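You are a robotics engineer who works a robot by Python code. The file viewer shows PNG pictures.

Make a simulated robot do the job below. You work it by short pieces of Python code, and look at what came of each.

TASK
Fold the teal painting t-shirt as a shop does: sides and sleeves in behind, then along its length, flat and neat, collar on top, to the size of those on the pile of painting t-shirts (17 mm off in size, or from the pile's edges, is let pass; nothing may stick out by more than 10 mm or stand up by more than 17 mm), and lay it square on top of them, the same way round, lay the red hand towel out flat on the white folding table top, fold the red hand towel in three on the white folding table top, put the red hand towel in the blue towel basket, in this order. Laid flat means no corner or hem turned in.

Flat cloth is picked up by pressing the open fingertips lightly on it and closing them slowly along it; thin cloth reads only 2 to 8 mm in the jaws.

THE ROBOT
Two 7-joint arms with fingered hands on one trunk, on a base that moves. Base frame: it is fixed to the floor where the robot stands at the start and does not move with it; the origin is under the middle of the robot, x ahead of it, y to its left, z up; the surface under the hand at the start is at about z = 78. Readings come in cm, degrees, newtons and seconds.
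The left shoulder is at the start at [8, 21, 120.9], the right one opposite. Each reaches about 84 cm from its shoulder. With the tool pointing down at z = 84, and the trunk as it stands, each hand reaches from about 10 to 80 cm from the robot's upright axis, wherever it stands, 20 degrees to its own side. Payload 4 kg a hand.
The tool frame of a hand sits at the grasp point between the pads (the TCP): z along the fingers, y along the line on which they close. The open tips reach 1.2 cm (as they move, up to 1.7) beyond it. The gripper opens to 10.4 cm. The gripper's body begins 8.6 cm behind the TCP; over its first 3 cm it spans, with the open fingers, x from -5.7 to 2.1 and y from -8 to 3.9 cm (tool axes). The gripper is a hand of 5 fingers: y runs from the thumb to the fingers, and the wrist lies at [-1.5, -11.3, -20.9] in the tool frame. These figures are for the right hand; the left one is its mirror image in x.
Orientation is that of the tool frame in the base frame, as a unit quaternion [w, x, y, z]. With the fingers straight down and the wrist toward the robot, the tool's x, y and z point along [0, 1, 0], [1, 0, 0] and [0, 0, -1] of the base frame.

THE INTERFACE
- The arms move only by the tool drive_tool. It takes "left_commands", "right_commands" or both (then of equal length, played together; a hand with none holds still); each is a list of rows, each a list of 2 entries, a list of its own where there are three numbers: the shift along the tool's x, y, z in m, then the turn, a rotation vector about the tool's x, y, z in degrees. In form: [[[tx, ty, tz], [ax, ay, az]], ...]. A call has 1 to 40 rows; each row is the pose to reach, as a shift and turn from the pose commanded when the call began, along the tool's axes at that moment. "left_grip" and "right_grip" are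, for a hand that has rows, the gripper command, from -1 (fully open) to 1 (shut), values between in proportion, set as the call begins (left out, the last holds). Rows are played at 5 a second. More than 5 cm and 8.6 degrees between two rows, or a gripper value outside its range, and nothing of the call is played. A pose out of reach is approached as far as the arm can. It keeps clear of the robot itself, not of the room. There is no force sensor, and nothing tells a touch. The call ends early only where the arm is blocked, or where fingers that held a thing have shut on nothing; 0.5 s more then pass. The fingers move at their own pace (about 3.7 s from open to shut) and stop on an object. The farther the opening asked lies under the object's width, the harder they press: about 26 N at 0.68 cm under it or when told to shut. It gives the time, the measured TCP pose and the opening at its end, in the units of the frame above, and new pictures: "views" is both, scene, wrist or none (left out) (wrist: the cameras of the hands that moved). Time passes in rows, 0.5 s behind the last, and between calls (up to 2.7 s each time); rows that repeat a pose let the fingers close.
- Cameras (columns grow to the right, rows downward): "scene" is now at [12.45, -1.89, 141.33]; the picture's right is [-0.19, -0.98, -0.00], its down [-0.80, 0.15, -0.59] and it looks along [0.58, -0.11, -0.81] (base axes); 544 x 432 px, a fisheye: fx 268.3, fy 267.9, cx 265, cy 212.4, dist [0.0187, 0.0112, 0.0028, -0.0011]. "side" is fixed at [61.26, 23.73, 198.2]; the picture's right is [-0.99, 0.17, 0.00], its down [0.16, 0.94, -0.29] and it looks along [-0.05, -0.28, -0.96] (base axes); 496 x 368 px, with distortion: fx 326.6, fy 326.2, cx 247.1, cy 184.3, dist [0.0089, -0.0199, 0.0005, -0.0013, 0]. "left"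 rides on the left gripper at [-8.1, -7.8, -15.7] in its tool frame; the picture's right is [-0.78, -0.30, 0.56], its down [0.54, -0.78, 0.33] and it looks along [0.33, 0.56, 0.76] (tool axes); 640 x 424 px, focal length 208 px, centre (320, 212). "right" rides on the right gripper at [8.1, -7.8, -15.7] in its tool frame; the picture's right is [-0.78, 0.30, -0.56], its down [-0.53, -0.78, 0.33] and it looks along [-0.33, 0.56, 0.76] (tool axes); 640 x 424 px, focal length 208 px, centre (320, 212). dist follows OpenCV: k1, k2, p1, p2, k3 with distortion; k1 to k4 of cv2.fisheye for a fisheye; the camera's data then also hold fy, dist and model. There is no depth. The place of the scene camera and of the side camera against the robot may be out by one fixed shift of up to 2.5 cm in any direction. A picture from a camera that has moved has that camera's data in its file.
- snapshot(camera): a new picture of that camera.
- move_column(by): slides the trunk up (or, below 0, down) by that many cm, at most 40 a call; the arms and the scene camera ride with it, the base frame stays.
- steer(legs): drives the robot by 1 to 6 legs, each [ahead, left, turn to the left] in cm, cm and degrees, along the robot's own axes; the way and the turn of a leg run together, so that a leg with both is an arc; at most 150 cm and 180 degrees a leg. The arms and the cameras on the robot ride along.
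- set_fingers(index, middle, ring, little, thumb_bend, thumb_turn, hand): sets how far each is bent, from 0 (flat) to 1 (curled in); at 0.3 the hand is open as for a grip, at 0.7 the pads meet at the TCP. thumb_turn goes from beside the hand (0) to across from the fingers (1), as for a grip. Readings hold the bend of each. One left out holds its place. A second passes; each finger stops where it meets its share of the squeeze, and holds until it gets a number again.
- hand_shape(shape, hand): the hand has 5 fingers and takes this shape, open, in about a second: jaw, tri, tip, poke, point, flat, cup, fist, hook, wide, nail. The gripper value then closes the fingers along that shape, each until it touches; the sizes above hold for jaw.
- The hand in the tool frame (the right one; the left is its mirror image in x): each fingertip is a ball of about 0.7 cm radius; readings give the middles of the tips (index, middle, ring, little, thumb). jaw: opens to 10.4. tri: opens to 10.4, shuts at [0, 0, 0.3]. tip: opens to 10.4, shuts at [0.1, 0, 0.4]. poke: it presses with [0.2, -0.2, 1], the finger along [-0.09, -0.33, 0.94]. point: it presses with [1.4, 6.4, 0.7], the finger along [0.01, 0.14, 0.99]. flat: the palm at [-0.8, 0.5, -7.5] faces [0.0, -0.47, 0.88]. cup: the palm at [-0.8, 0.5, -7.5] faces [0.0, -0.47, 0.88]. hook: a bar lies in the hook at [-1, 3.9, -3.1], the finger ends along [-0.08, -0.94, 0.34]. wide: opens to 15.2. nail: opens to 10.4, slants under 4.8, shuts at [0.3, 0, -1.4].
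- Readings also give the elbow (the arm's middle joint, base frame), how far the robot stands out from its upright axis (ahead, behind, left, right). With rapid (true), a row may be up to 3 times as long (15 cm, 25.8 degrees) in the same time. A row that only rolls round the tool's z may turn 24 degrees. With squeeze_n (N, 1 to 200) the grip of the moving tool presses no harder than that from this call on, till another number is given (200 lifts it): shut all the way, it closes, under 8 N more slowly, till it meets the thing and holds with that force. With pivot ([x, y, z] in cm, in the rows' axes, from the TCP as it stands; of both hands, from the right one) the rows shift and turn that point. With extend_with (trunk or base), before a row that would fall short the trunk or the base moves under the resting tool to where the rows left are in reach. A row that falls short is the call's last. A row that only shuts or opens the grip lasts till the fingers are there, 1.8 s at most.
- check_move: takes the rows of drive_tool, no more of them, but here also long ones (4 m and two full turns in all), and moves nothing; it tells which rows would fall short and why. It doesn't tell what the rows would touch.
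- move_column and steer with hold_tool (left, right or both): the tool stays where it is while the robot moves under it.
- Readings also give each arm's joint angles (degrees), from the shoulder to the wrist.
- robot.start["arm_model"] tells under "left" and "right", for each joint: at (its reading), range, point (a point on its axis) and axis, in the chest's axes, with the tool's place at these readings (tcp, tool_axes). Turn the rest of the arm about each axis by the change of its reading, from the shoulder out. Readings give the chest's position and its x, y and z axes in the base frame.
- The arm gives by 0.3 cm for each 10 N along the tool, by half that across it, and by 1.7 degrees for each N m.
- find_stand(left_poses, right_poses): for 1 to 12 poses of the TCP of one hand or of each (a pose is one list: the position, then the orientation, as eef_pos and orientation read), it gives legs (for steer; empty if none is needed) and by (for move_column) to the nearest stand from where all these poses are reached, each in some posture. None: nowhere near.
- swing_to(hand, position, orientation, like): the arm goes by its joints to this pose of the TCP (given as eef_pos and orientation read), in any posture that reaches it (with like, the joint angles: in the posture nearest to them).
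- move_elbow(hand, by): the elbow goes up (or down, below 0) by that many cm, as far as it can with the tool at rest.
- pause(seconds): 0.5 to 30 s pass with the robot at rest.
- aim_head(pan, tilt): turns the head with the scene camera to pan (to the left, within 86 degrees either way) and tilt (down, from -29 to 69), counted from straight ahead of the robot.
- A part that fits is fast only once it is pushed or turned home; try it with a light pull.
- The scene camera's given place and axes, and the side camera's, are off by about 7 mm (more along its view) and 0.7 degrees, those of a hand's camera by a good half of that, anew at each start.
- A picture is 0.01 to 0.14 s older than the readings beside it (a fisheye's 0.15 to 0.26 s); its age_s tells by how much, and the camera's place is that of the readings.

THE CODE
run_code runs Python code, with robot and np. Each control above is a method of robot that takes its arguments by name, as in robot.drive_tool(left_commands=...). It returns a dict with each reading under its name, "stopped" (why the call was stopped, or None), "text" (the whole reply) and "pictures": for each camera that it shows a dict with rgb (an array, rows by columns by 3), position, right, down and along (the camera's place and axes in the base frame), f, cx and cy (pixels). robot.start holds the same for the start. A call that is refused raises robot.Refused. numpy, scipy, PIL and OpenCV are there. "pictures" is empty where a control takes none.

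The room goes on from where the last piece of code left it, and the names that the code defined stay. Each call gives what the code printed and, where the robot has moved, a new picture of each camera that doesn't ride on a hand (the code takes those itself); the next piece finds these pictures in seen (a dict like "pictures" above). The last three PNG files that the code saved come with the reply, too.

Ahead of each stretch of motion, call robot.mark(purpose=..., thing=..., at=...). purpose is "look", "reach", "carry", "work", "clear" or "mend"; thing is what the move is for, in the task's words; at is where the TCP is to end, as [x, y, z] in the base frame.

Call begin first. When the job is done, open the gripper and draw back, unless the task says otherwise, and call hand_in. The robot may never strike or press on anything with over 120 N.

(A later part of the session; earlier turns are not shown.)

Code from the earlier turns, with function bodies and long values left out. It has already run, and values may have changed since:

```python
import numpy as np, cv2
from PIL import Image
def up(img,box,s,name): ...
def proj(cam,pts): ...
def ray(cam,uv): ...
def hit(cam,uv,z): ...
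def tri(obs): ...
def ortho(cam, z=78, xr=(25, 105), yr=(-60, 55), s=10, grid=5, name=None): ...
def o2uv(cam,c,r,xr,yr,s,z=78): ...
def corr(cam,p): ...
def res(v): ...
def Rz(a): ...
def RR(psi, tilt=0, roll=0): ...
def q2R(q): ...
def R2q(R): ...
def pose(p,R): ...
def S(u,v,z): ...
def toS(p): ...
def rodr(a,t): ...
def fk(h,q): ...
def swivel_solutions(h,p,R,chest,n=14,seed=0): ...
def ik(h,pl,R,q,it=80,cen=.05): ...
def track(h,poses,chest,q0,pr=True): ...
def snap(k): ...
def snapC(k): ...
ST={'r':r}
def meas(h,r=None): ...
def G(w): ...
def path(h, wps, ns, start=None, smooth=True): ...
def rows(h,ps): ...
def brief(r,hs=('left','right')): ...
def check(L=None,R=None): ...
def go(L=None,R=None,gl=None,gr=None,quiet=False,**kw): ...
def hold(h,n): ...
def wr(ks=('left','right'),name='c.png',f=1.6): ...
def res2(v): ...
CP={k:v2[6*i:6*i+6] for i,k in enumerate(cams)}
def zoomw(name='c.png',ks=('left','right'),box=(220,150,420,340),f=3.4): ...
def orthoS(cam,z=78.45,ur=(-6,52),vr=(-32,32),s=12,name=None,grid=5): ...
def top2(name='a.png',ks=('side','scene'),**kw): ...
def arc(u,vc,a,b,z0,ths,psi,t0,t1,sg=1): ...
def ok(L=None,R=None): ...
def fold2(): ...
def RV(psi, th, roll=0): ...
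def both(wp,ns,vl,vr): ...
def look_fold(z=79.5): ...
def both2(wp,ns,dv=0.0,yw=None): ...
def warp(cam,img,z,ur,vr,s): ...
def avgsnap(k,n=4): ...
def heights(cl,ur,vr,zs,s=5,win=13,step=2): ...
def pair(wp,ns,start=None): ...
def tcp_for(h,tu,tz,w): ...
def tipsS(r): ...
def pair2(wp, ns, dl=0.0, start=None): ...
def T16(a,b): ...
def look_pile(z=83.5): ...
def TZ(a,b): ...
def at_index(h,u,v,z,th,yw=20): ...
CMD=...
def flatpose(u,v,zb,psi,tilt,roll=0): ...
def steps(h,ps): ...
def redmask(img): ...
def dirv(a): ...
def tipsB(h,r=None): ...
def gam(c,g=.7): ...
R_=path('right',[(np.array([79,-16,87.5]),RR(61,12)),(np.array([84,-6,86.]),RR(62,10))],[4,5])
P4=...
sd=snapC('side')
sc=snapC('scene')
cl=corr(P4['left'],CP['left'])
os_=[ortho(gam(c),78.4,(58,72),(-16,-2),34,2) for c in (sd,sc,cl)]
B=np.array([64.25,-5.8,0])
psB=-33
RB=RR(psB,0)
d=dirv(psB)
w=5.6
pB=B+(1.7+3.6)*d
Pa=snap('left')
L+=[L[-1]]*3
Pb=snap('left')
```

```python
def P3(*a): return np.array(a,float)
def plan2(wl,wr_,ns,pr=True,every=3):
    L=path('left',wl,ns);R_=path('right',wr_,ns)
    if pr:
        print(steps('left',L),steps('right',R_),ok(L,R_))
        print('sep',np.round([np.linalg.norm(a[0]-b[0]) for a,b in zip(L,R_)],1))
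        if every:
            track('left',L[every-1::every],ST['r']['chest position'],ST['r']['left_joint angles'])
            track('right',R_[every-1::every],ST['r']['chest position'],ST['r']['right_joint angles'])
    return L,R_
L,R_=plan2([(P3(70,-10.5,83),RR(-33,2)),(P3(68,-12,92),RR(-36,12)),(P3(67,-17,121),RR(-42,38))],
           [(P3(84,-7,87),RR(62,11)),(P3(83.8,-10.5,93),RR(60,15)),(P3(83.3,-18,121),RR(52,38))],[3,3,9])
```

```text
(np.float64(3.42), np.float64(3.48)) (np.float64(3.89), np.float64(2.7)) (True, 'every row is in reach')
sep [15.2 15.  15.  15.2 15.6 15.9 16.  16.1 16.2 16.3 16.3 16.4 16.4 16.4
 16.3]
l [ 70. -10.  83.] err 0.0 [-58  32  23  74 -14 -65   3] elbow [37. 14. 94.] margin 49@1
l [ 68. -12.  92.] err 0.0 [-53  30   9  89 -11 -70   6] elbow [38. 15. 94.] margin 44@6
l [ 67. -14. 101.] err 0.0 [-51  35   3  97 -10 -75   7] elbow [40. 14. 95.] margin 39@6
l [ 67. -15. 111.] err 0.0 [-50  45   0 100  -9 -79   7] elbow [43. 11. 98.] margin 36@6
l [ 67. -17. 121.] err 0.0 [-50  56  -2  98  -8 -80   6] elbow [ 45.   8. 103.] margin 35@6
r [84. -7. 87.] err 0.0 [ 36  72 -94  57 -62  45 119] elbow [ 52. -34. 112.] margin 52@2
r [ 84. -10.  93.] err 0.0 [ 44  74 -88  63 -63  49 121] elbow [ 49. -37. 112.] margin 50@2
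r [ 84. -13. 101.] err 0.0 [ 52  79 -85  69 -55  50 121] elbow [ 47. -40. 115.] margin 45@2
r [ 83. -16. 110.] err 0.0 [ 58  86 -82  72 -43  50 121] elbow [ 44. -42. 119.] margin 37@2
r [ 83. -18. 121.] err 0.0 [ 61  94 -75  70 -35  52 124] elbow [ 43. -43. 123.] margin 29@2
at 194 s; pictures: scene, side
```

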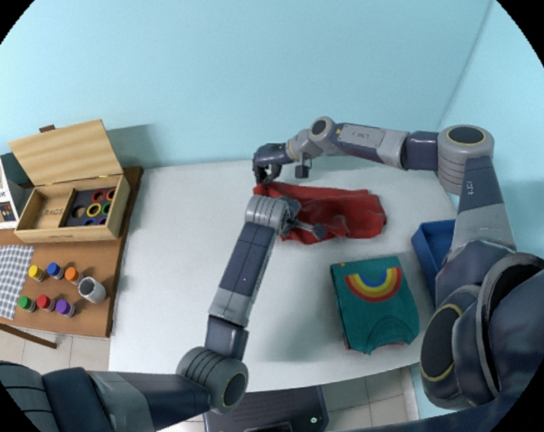

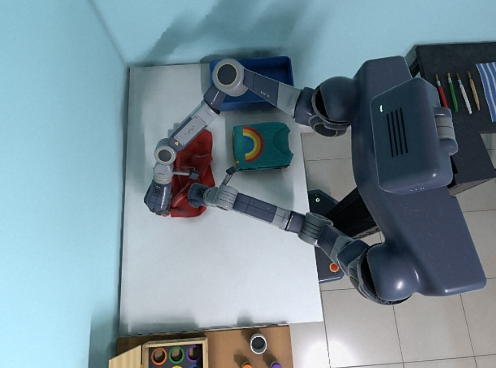

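```python
robot.mark(purpose='carry',thing='red hand towel (lift it to hang free)',at=[75,-17,121])
LL,RRr=L,R_
r=go(LL[:8],RRr[:8])
P4=wr()
```

```text
t 196.8 stopped None chest z 120.73
  left [ 67.6  -13.14  98.34] dev [-0.01 -0.08  0.11] [ 0.   0.1 -0.2] w 0.0 bend [0.68, 0.7, 0.71, 0.72, 0.69, 1.0] q [-74  38  35  95 -18 -71  -7] el [33.8, 9.4, 96.1]
    tips z [98.06 98.08 98.24 99.48 97.64] y [0.5, 0.65, 0.08, 0.21, -1.22]
  right [ 83.67 -12.45  97.93] dev [-0.01  0.   -0.08] [-0.1  0.1 -0.1] w 0.0 bend [0.65, 0.74, 0.72, 0.72, 0.69, 1.0] q [  49   91 -107   69  -27   39  107] el [48.6, -39.6, 122.0]
    tips z [97.67 97.8  97.93 99.16 97.45] y [0.76, -0.43, -0.01, 0.24, -0.85]
at 197 s; pictures: scene, side, c.png
```

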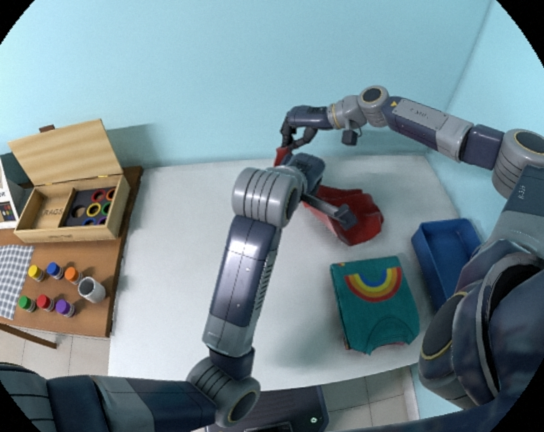

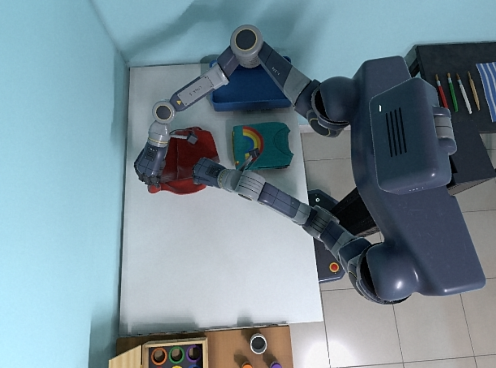

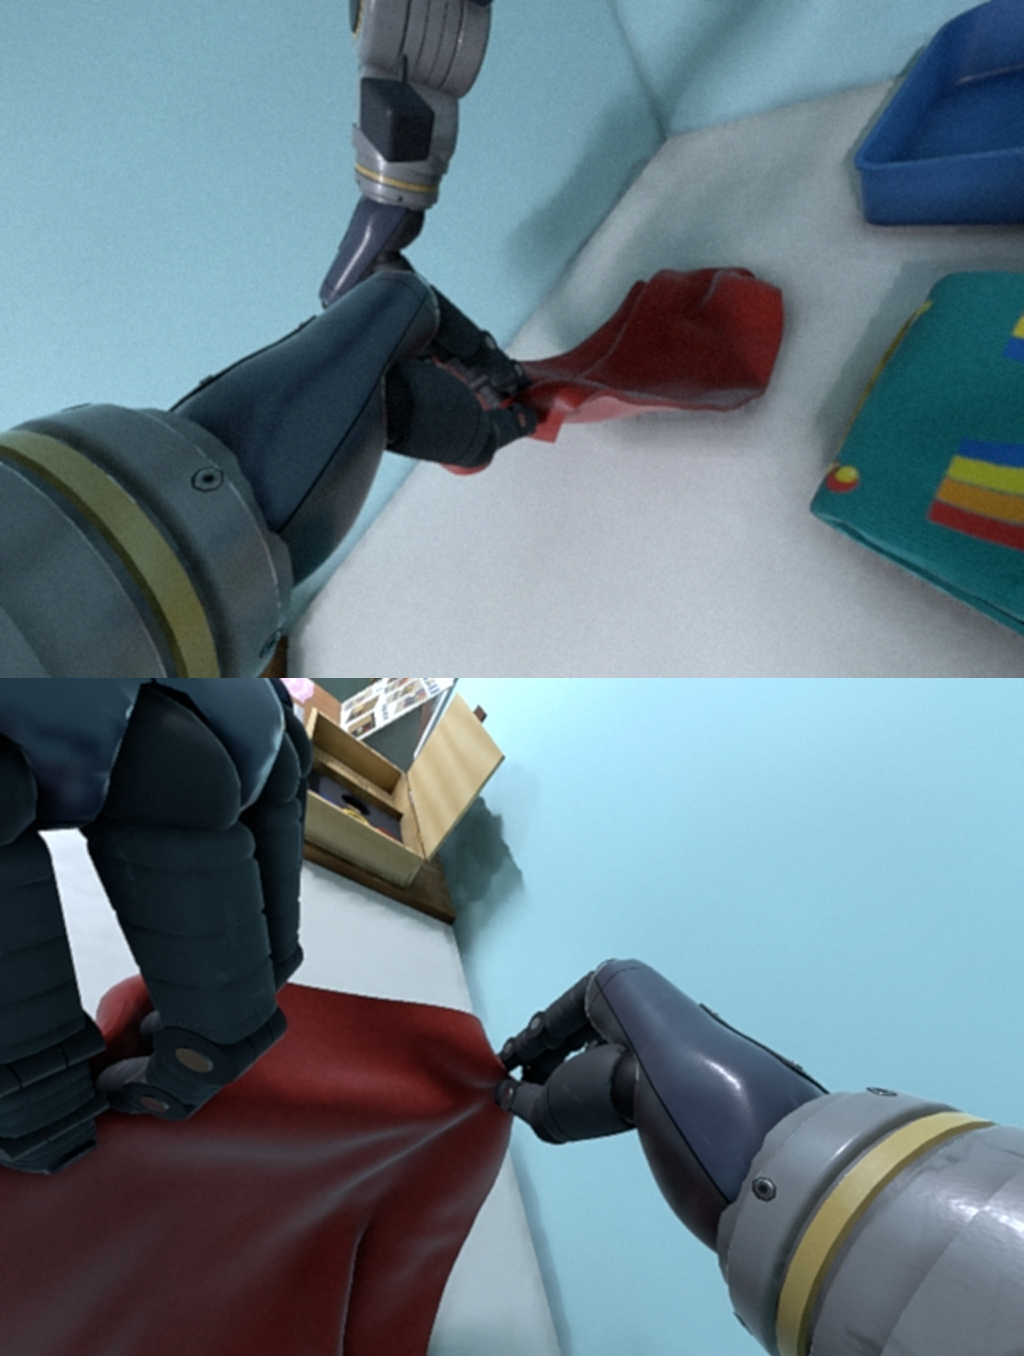

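```python
L,R_=plan2([(P3(67.2,-18,121),RR(-42,38))],[(P3(83.2,-18.5,121),RR(52,38))],[7],every=0)
r=go(L,R_)
P4=wr()
```

```text
(np.float64(3.33), np.float64(2.96)) (np.float64(3.4), np.float64(2.7)) (True, 'every row is in reach')
sep [16.1 16.1 16.  16.  16.  16.  16. ]
t 199.6 stopped None chest z 120.79
  left [ 67.14 -18.07 121.02] dev [-0.06 -0.07  0.02] [ 0.1  0.2 -0.1] w 0.0 bend [0.67, 0.69, 0.71, 0.72, 0.69, 1.0] q [-72  61  25  96 -21 -75 -12] el [37.3, 2.0, 104.6]
    tips z [120.96 121.09 121.04 122.05 120.  ] y [0.5, 0.78, 0.13, 0.21, -1.22]
  right [ 83.18 -18.5  120.93] dev [-0.02  0.   -0.07] [-0.1  0.2 -0.2] w 0.0 bend [0.64, 0.74, 0.72, 0.72, 0.7, 1.0] q [ 64 101 -84  71 -20  48 117] el [41.6, -43.0, 126.5]
    tips z [120.94 120.67 120.91 122.02 120.3 ] y [0.75, -0.43, -0.01, 0.24, -0.75]
at 200 s; pictures: scene, side, c.png
```

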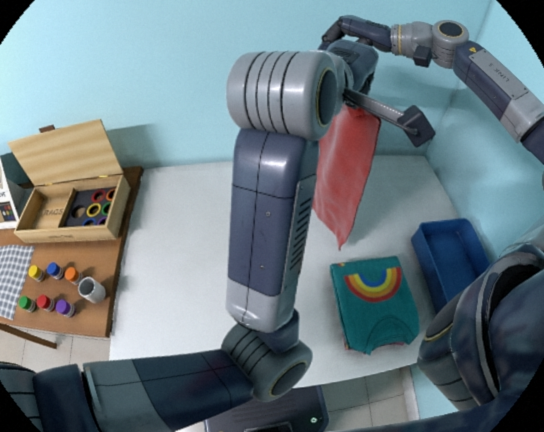

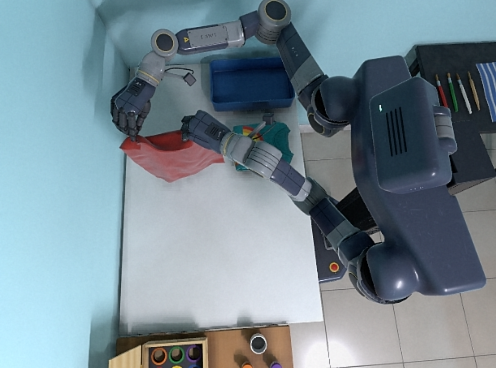

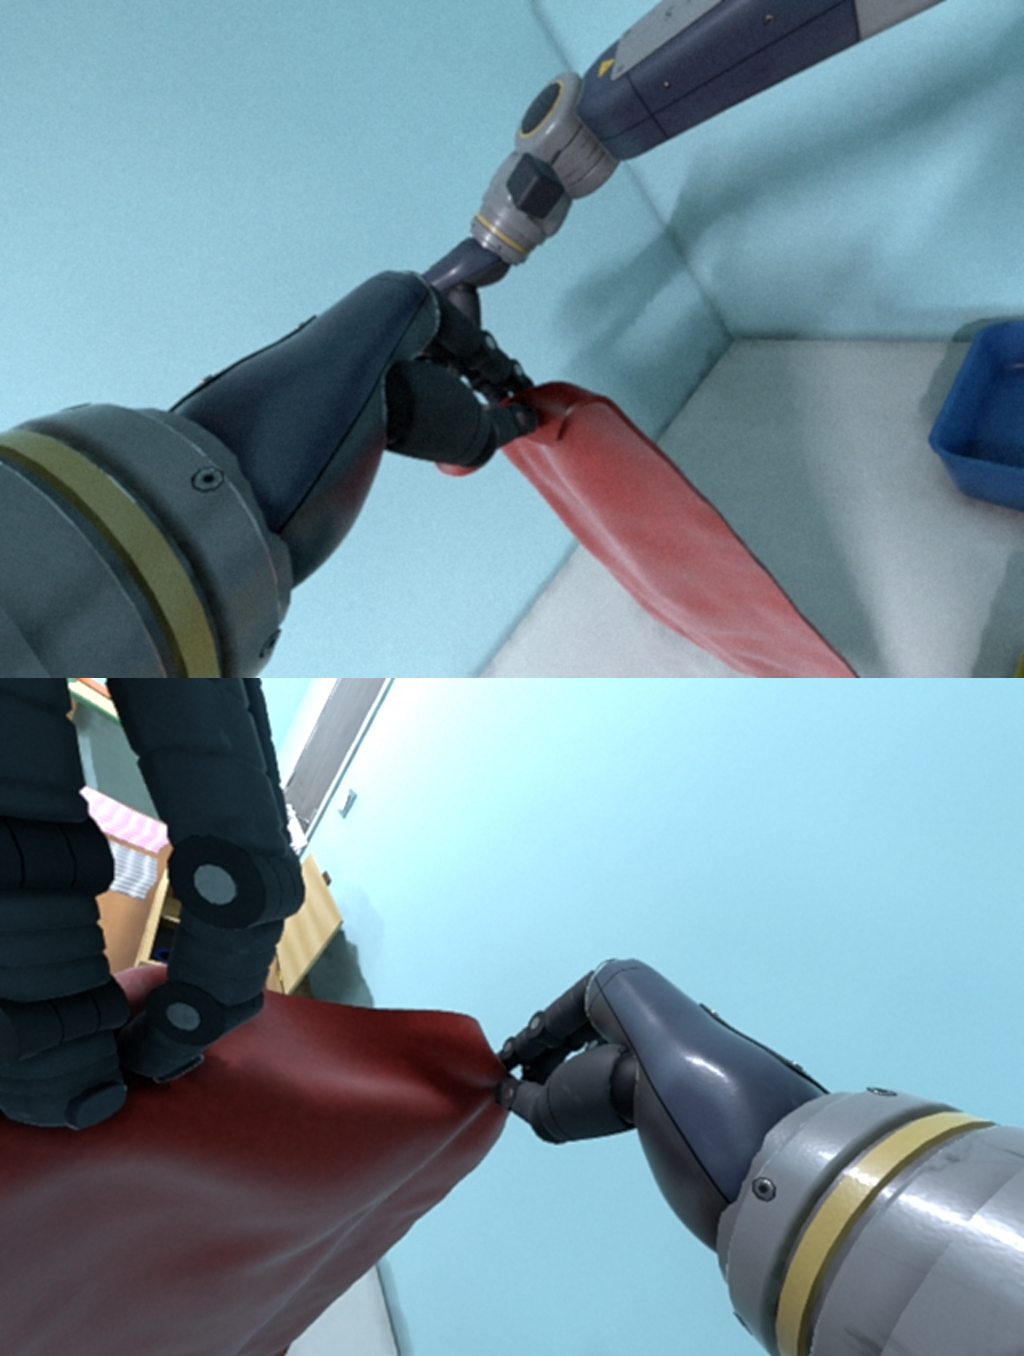

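```python
sd=snapC('side');sc=snapC('scene')
Image.fromarray(np.hstack([cv2.resize(gam(sd)['rgb'][110:200,110:240],None,fx=8,fy=8,interpolation=cv2.INTER_CUBIC),cv2.resize(gam(sc)['rgb'][90:270,290:400],None,fx=4,fy=4,interpolation=cv2.INTER_CUBIC)])).save('a.png')
print(tri([(sd,np.array([224,162.])),(sc,np.array([339,250.]))]))
```

```text
(array([ 61.25435354, -21.63570725,  81.86775533]), [array([0. , 0.1]), array([ 0.1, -0. ])])
at 203 s; pictures: a.png
```

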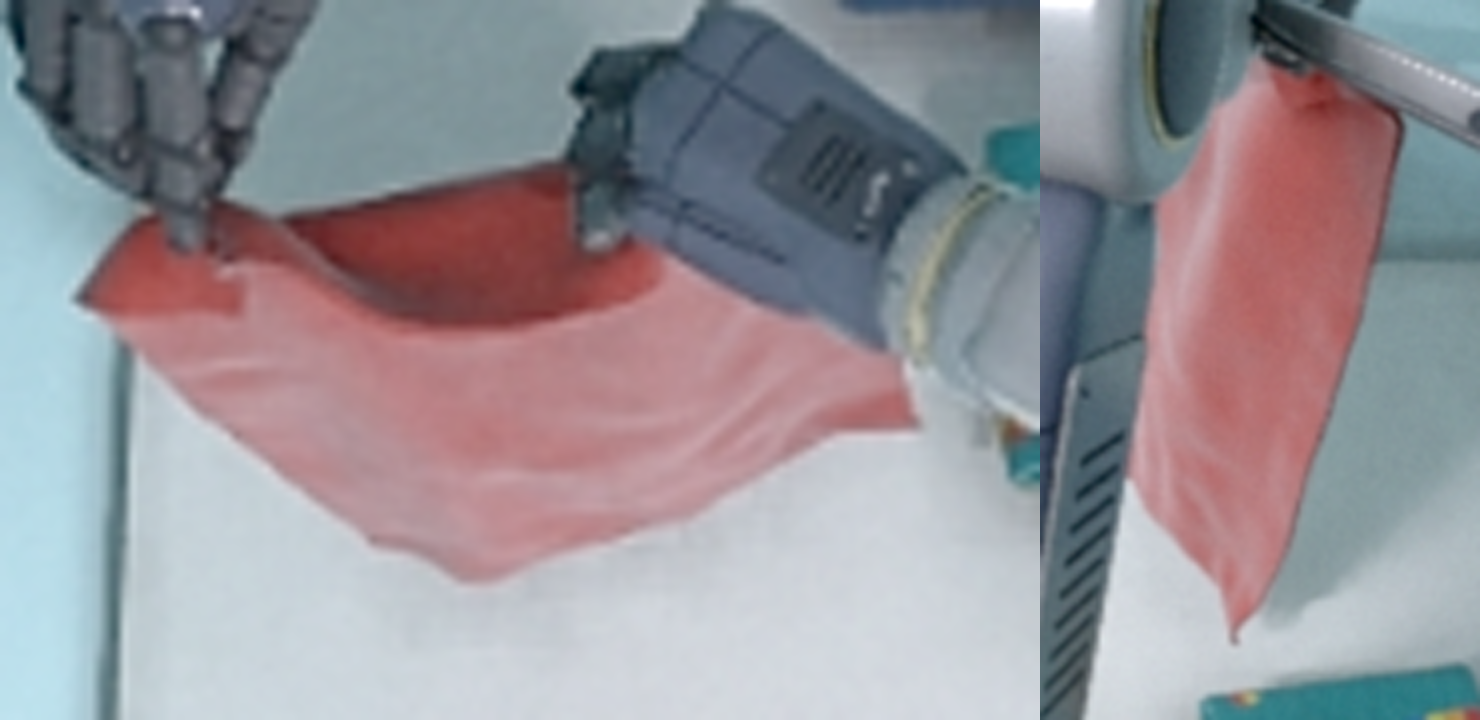

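```python
wp=[(-26,120.5,36),(-22,116.5,33),(-5,101.5,20),(11,87,8),(19.5,81,2)]
psl=[-42,-42,-43,-44,-45];psr=[52,52,50,47,46]
L,R_=plan2([(P3(67.1,y+.2,z),RR(p,t)) for (y,z,t),p in zip(wp,psl)],[(P3(83.1,y-.2,z),RR(p,t)) for (y,z,t),p in zip(wp,psr)],[4,3,7,7,5],every=4)
```

```text
(np.float64(3.55), np.float64(1.86)) (np.float64(3.55), np.float64(1.88)) (True, 'every row is in reach')
sep [16. 16. 16. 16. 16. 16. 16. 16. 16. 16. 16. 16. 16. 16. 16. 16. 16. 16.
 16. 16. 16. 16. 16. 16. 16. 16.]
l [ 67. -26. 120.] err 0.0 [-62  64   5  79 -19 -70   8] elbow [ 42.   3. 106.] margin 44@6
l [ 67. -20. 115.] err 0.0 [-55  53   2  91 -12 -77   6] elbow [ 43.   7. 101.] margin 38@6
l [ 67. -10. 106.] err 0.0 [-45  36   3 106  -1 -82  -2] elbow [42. 15. 95.] margin 32@6
l [67. -0. 97.] err 0.0 [-30  20   3 113  12 -81 -13] elbow [37. 22. 92.] margin 34@6
l [67.  9. 89.] err 0.0 [-17   9   6 110  23 -79 -29] elbow [33. 25. 91.] margin 36@6
l [67. 17. 83.] err 0.0 [ -6   6   8 104  28 -80 -44] elbow [32. 26. 91.] margin 34@6
r [ 83. -26. 120.] err 0.0 [ 62  93 -72  57 -35  66 118] elbow [ 42. -43. 122.] margin 31@2
r [ 83. -20. 115.] err 0.0 [ 61  91 -79  69 -40  54 123] elbow [ 43. -43. 121.] margin 33@2
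r [ 83. -10. 106.] err 0.0 [ 53  96 -98  80 -39  32 130] elbow [ 47. -41. 125.] margin 27@2
r [83. -0. 97.] err 0.0 [  29  104 -125   79  -15   11  124] elbow [ 54. -32. 130.] margin 19@2
r [83.  9. 89.] err 0.0 [   3  101 -144   67   10    5  117] elbow [ 59. -19. 128.] margin 2@3
r [83. 16. 83.] err 2.2 [ -13   91 -147   48  -23   10  159] elbow [ 59. -10. 123.] margin 0@3
at 203 s; pictures: scene, side
```

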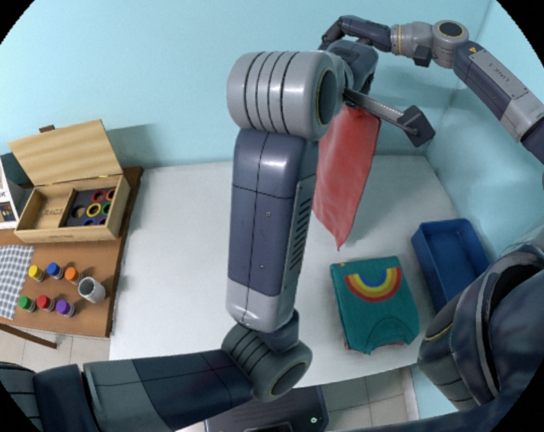

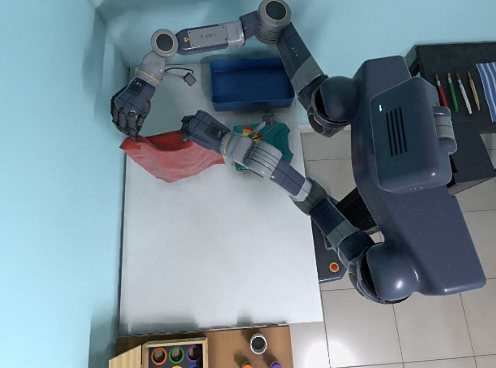

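```python
robot.mark(purpose='work',thing='red hand towel (lay it out flat)',at=[75,19.5,81])
LL,RRr=L,R_
r=go(LL[:17],RRr[:17])
P4=wr()
sd=snapC('side');sc=snapC('scene')
Image.fromarray(np.hstack([ortho(gam(c),78.4,(54,96),(-34,16),14,5) for c in (sd,sc)])).save('a.png')
```

```text
t 207.1 stopped None chest z 120.83
  left [67.04  2.33 94.87] dev [-0.06 -0.05  0.04] [ 0.1  0.2 -0. ] w 0.0 bend [0.68, 0.7, 0.71, 0.72, 0.69, 1.0] q [-62  22  45 113   8 -83 -29] el [33.4, 16.6, 92.5]
    tips z [94.52 94.54 94.83 96.03 94.22] y [0.36, 0.53, 0.13, 0.21, -1.22]
  right [83.13  1.9  94.76] dev [ 0.03 -0.08 -0.07] [-0.1 -0.1 -0. ] w 0.0 bend [0.65, 0.74, 0.72, 0.72, 0.7, 1.0] q [  26  102 -126   78  -34    9  142] el [55.8, -29.7, 128.4]
    tips z [94.3  94.66 94.75 95.98 94.36] y [0.79, -0.43, -0.01, 0.24, -0.75]
at 208 s; pictures: scene, side, c.png, a.png
```

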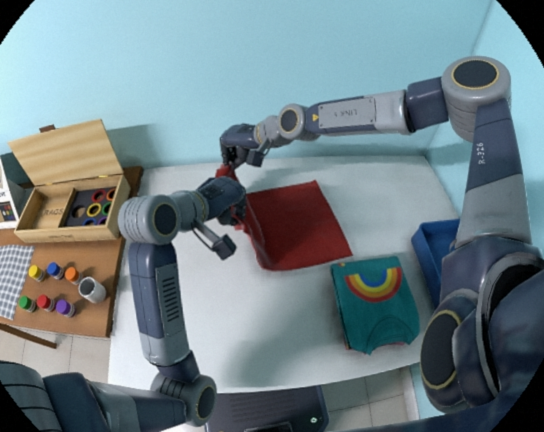

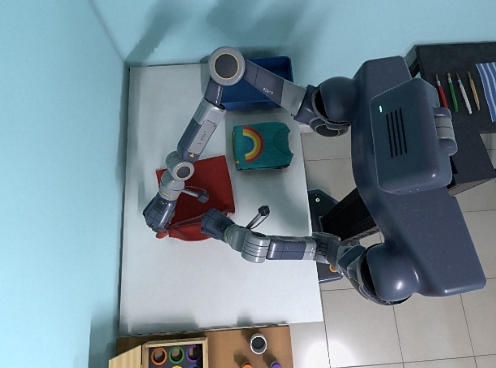

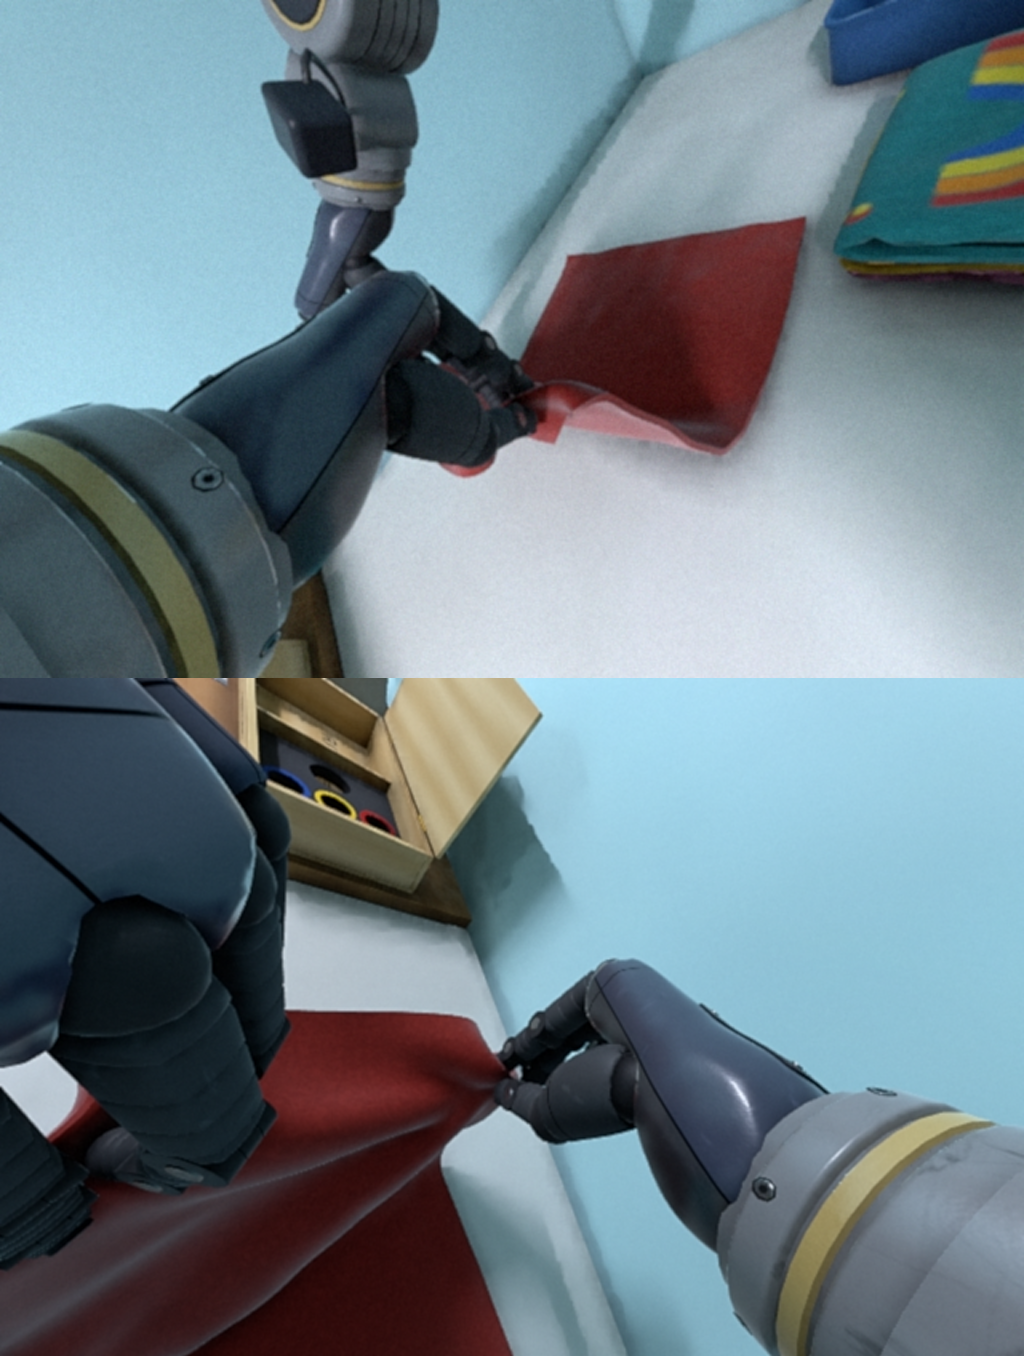

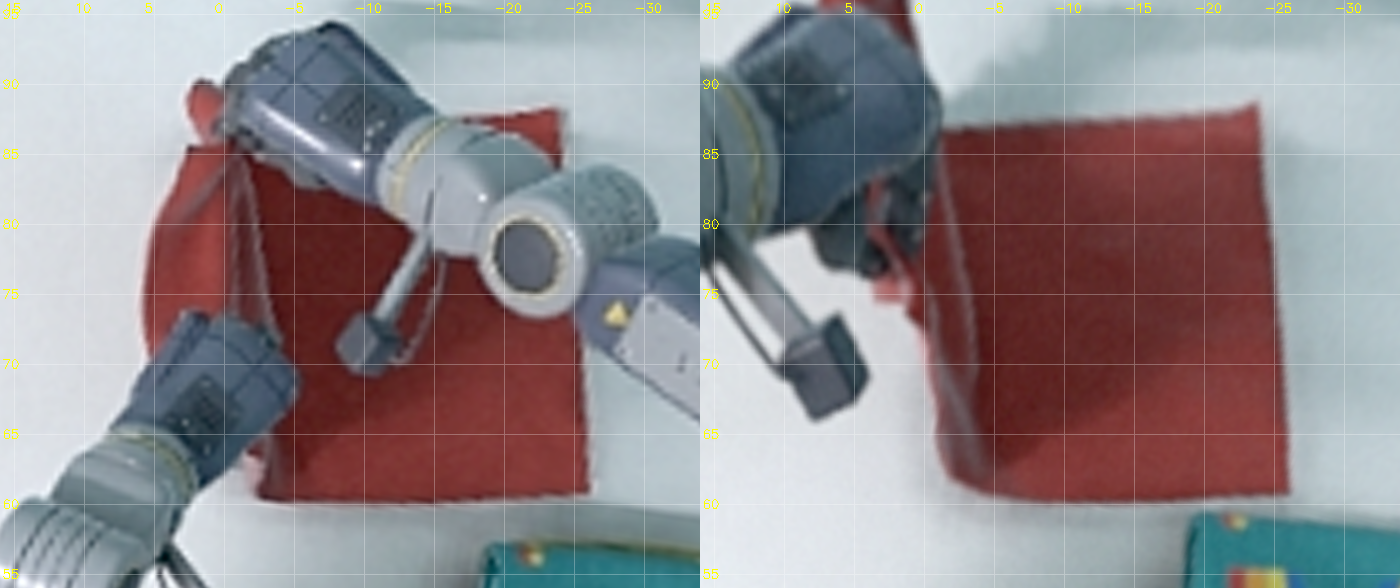

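```python
L,R_=plan2([(P3(66.6,11.2,87),RR(-44,8)),(P3(66.2,19.0,80.6),RR(-44,2))],[(P3(82.6,11.2,87),RR(49,8)),(P3(82.2,19.3,80.6),RR(48,2))],[4,5],every=0)
r=go(L,R_)
P4=wr()
sd=snapC('side');sc=snapC('scene')
Image.fromarray(np.hstack([ortho(gam(c),78.4,(54,96),(-28,32),13,5) for c in (sd,sc)])).save('a.png')
```

```text
(np.float64(3.28), np.float64(1.72)) (np.float64(3.37), np.float64(1.72)) (True, 'every row is in reach')
sep [16. 16. 16. 16. 16. 16. 16. 16. 16.]
t 210.9 stopped None chest z 120.75
  left [66.16 18.94 80.66] dev [-0.04 -0.06  0.06] [ 0.1 -0.1 -0.1] w 0.0 bend [0.69, 0.7, 0.71, 0.72, 0.69, 1.0] q [-48   7  56 102  25 -82 -52] el [30.5, 23.0, 90.9]
    tips z [80.21 80.26 80.6  81.83 80.2 ] y [0.36, 0.64, 0.13, 0.21, -1.19]
  right [82.34 19.33 80.48] dev [ 0.14  0.03 -0.12] [ 0.2 -0.1 -0.3] w 0.0 bend [0.65, 0.74, 0.72, 0.72, 0.7, 1.0] q [ -18   86 -148   40  -30   14  166] el [59.1, -7.5, 120.3]
    tips z [79.83 80.47 80.47 81.69 80.26] y [0.79, -0.43, -0.01, 0.24, -0.81]
at 211 s; pictures: scene, side, c.png, a.png
```

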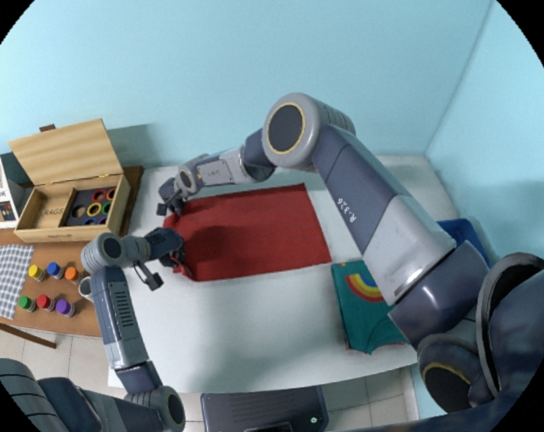

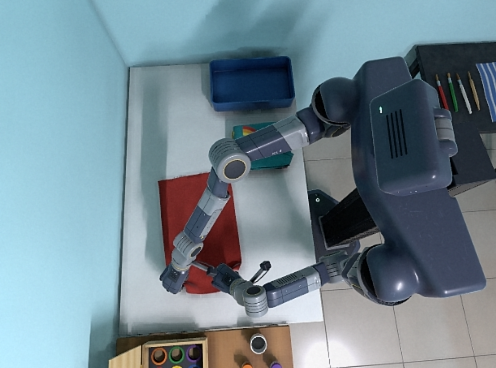

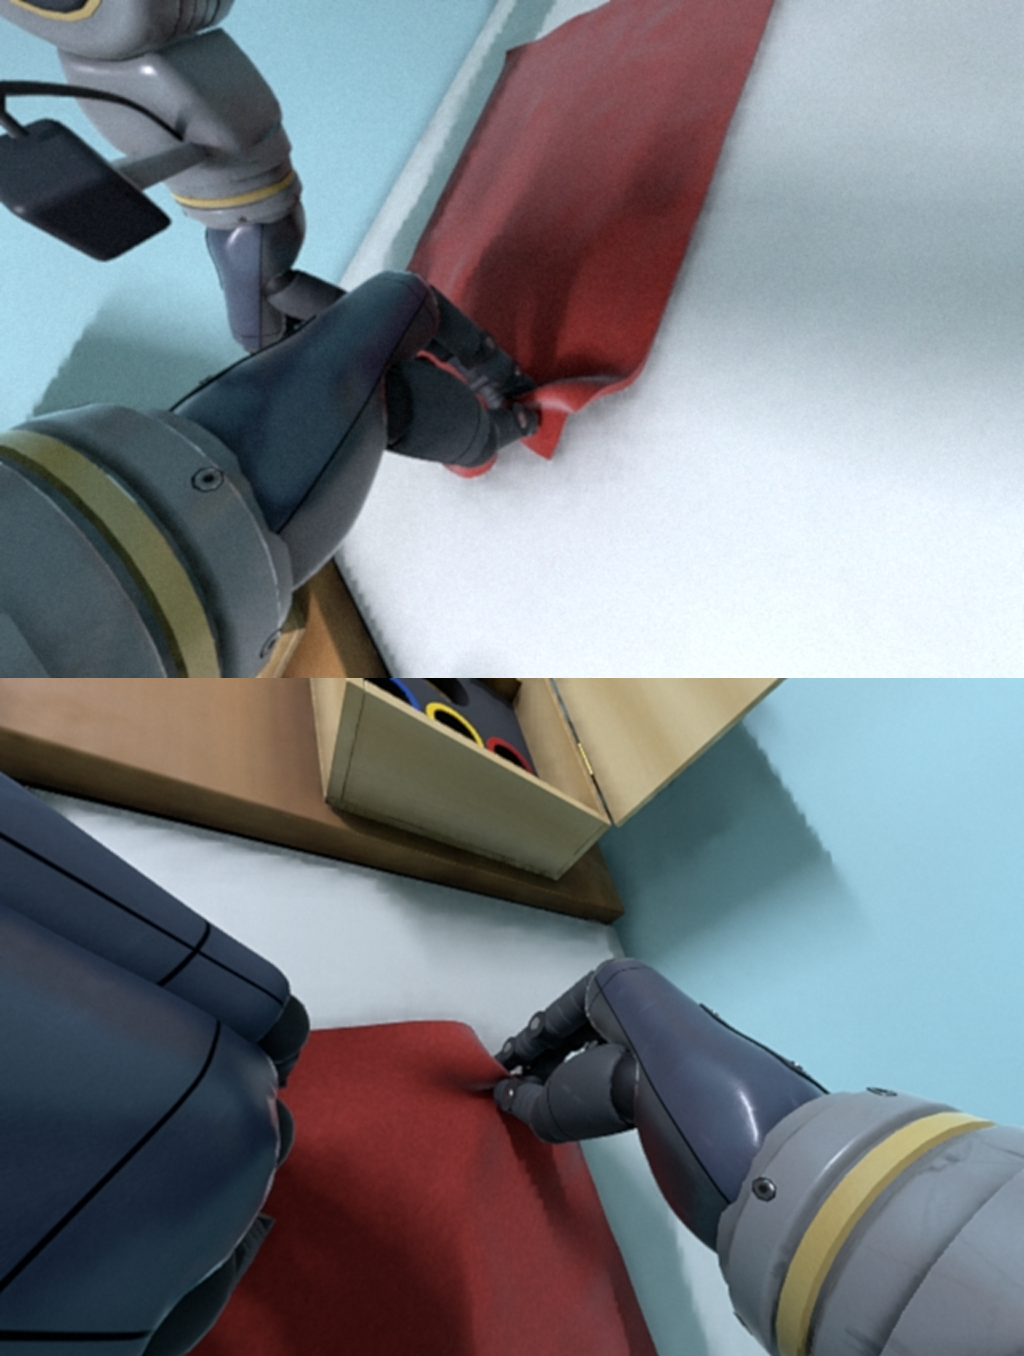

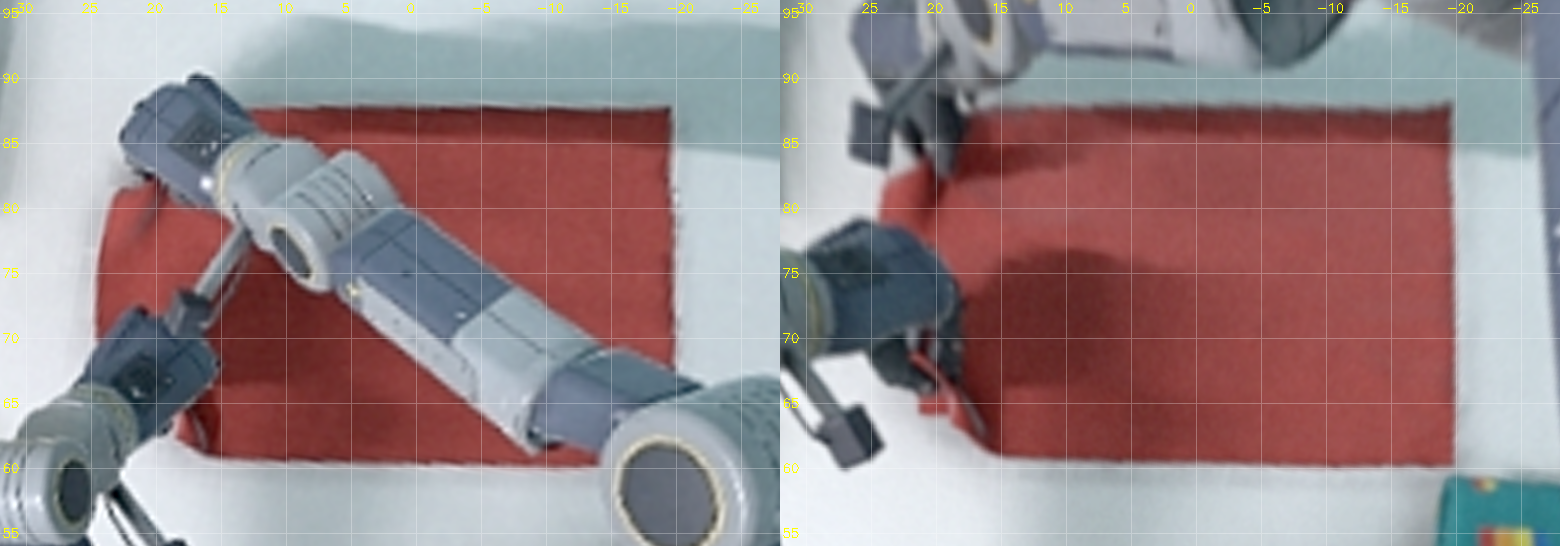

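```python
pl,Rl=CMD['left'];pr,Rr=CMD['right']
robot.mark(purpose='clear',thing='red hand towel (let the corners unfold)',at=[74,21,80])
L,R_=plan2([(pl-2.8*dirv(-44)+[0,0,-.6],RR(-44,0))],[(pr+2.8*dirv(48)+[0,0,-.5],RR(48,0))],[9],every=0)
if ok(L,R_)[0]:
    r=go(L,R_,gl=G(5.6),gr=G(5.6))
    P4=wr()
    sd=snapC('side');sc=snapC('scene')
    Image.fromarray(np.hstack([ortho(gam(c),78.4,(54,96),(-28,32),13,5) for c in (sd,sc)])).save('a.png')
```

```text
(np.float64(0.32), np.float64(0.22)) (np.float64(0.32), np.float64(0.22)) (True, 'every row is in reach')
sep [16.4 16.9 17.3 17.7 18.2 18.6 19.  19.5 19.9]
t 213.5 stopped None chest z 120.84
  left [64.15 20.89 80.08] dev [-0.04 -0.06  0.08] [-0.2 -0.1 -0.1] w 5.57 bend [0.48, 0.48, 0.48, 0.49, 0.49, 1.0] q [-48   3  57 105  27 -83 -52] el [29.0, 24.8, 90.79]
    tips z [79.74 79.61 80.1  81.41 79.87] y [3.42, 3.49, 3.6, 3.67, -3.59]
  right [84.22 21.3  80.03] dev [ 0.15 -0.08 -0.07] [ 0.   0.1 -0.3] w 5.4 bend [0.48, 0.49, 0.48, 0.49, 0.49, 1.0] q [ -22   78 -137   22  -36   26  162] el [58.1, -5.7, 116.0]
    tips z [79.62 79.68 79.98 81.24 79.72] y [3.57, 3.64, 3.45, 3.62, -3.55]
at 214 s; pictures: scene, side, c.png, a.png
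```

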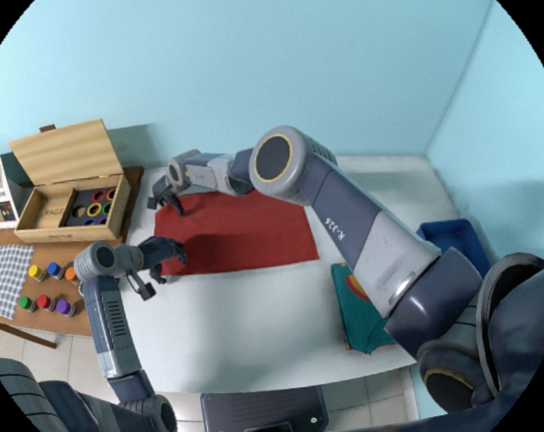

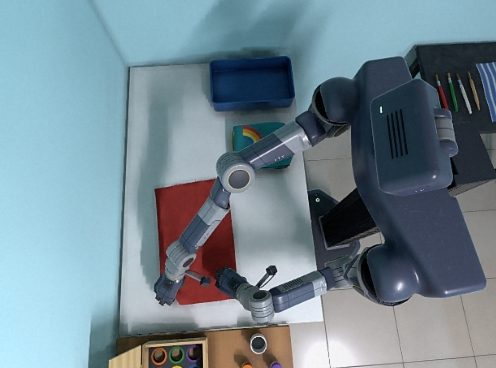

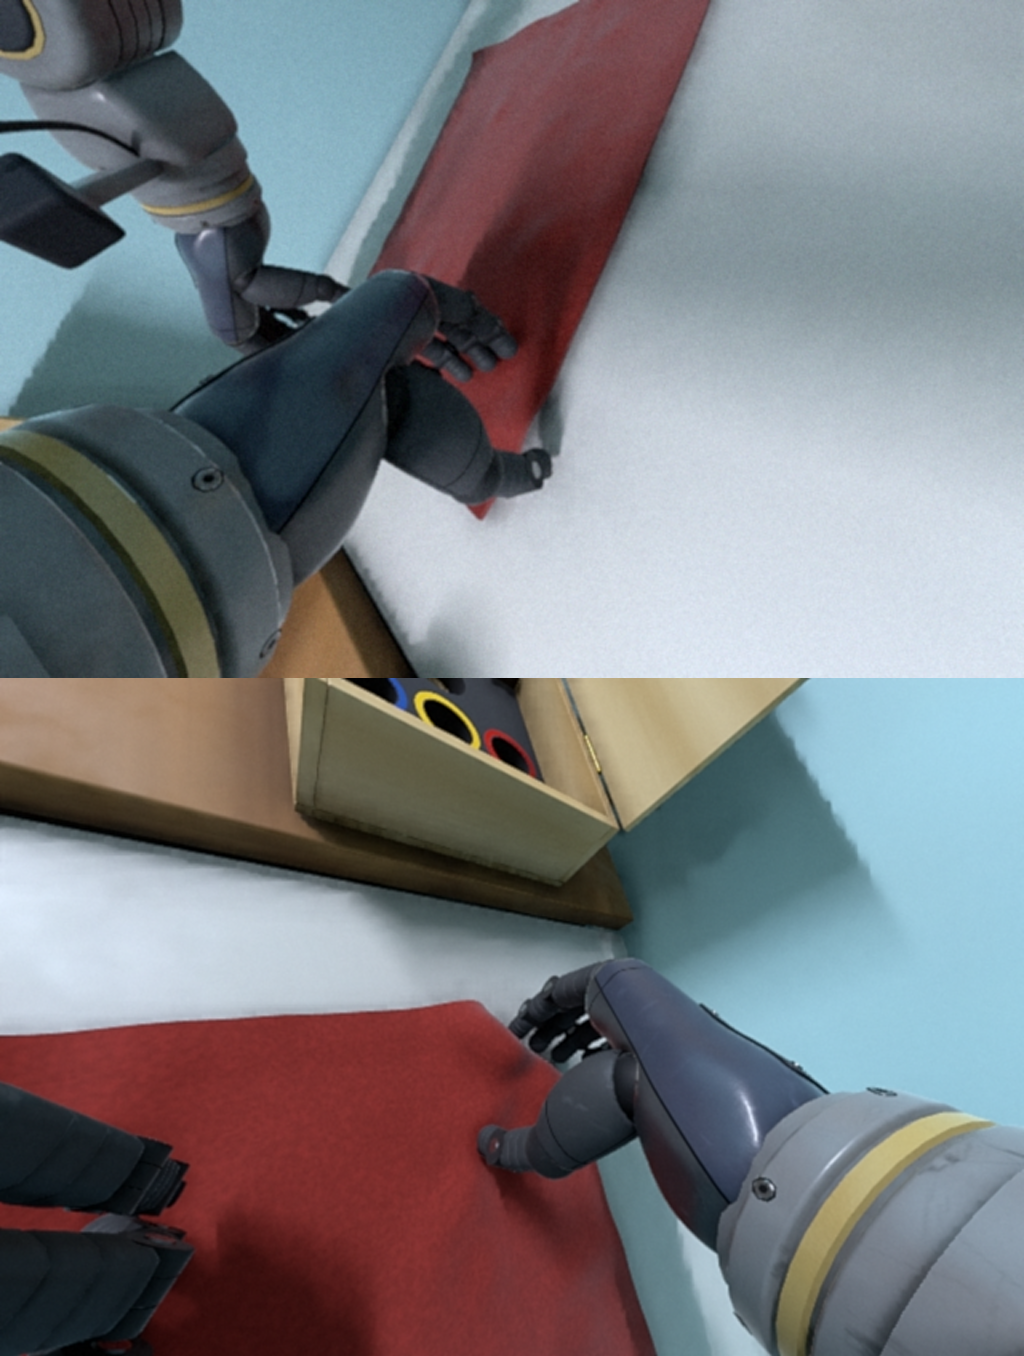

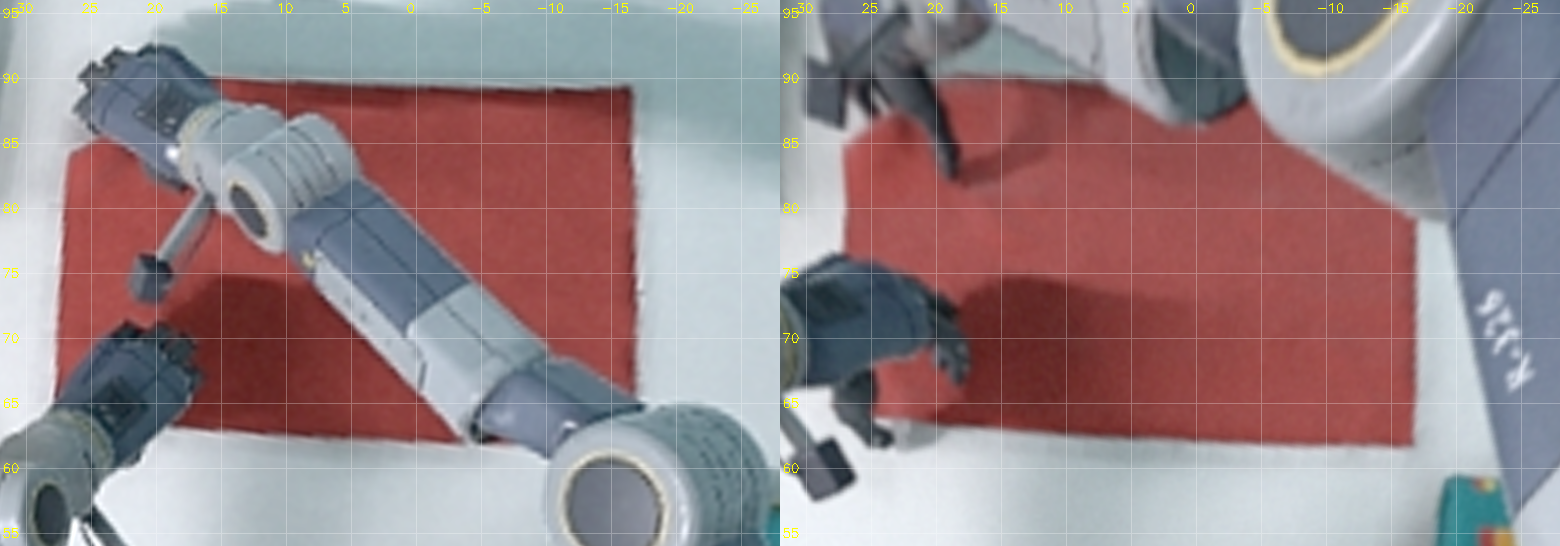

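```python
print(ST['r']['time'],CMD['left'][0],CMD['right'][0])
cr=avgsnap('right',4);sd=avgsnap('side',3);sc=avgsnap('scene',3)
up(gam(cr)['rgb'],(250,180,400,320),8,'a.png')
os_=[ortho(gam(c),78.6,(78,96),(14,32),28,2) for c in (sd,sc,cr)]
Image.fromarray(np.hstack(os_)).save('b.png')
print(tipsB('right'))
Image.fromarray(np.hstack([cv2.resize(gam(sc)['rgb'][165:235,135:215],None,fx=9,fy=9,interpolation=cv2.INTER_CUBIC),cv2.resize(gam(sd)['rgb'][255:325,135:215],None,fx=9,fy=9,interpolation=cv2.INTER_CUBIC)])).save('c.png')
```

```text
213.5 [64.18584856 20.94504344 80.        ] [84.0735657  21.38080551 80.1       ]
[[86.1 24.4 79.6]
 [87.5 23.3 79.7]
 [88.6 22.  80. ]
 [89.8 21.1 81.2]
 [81.8 18.7 79.7]]
at 214 s; pictures: a.png, b.png, c.png
```

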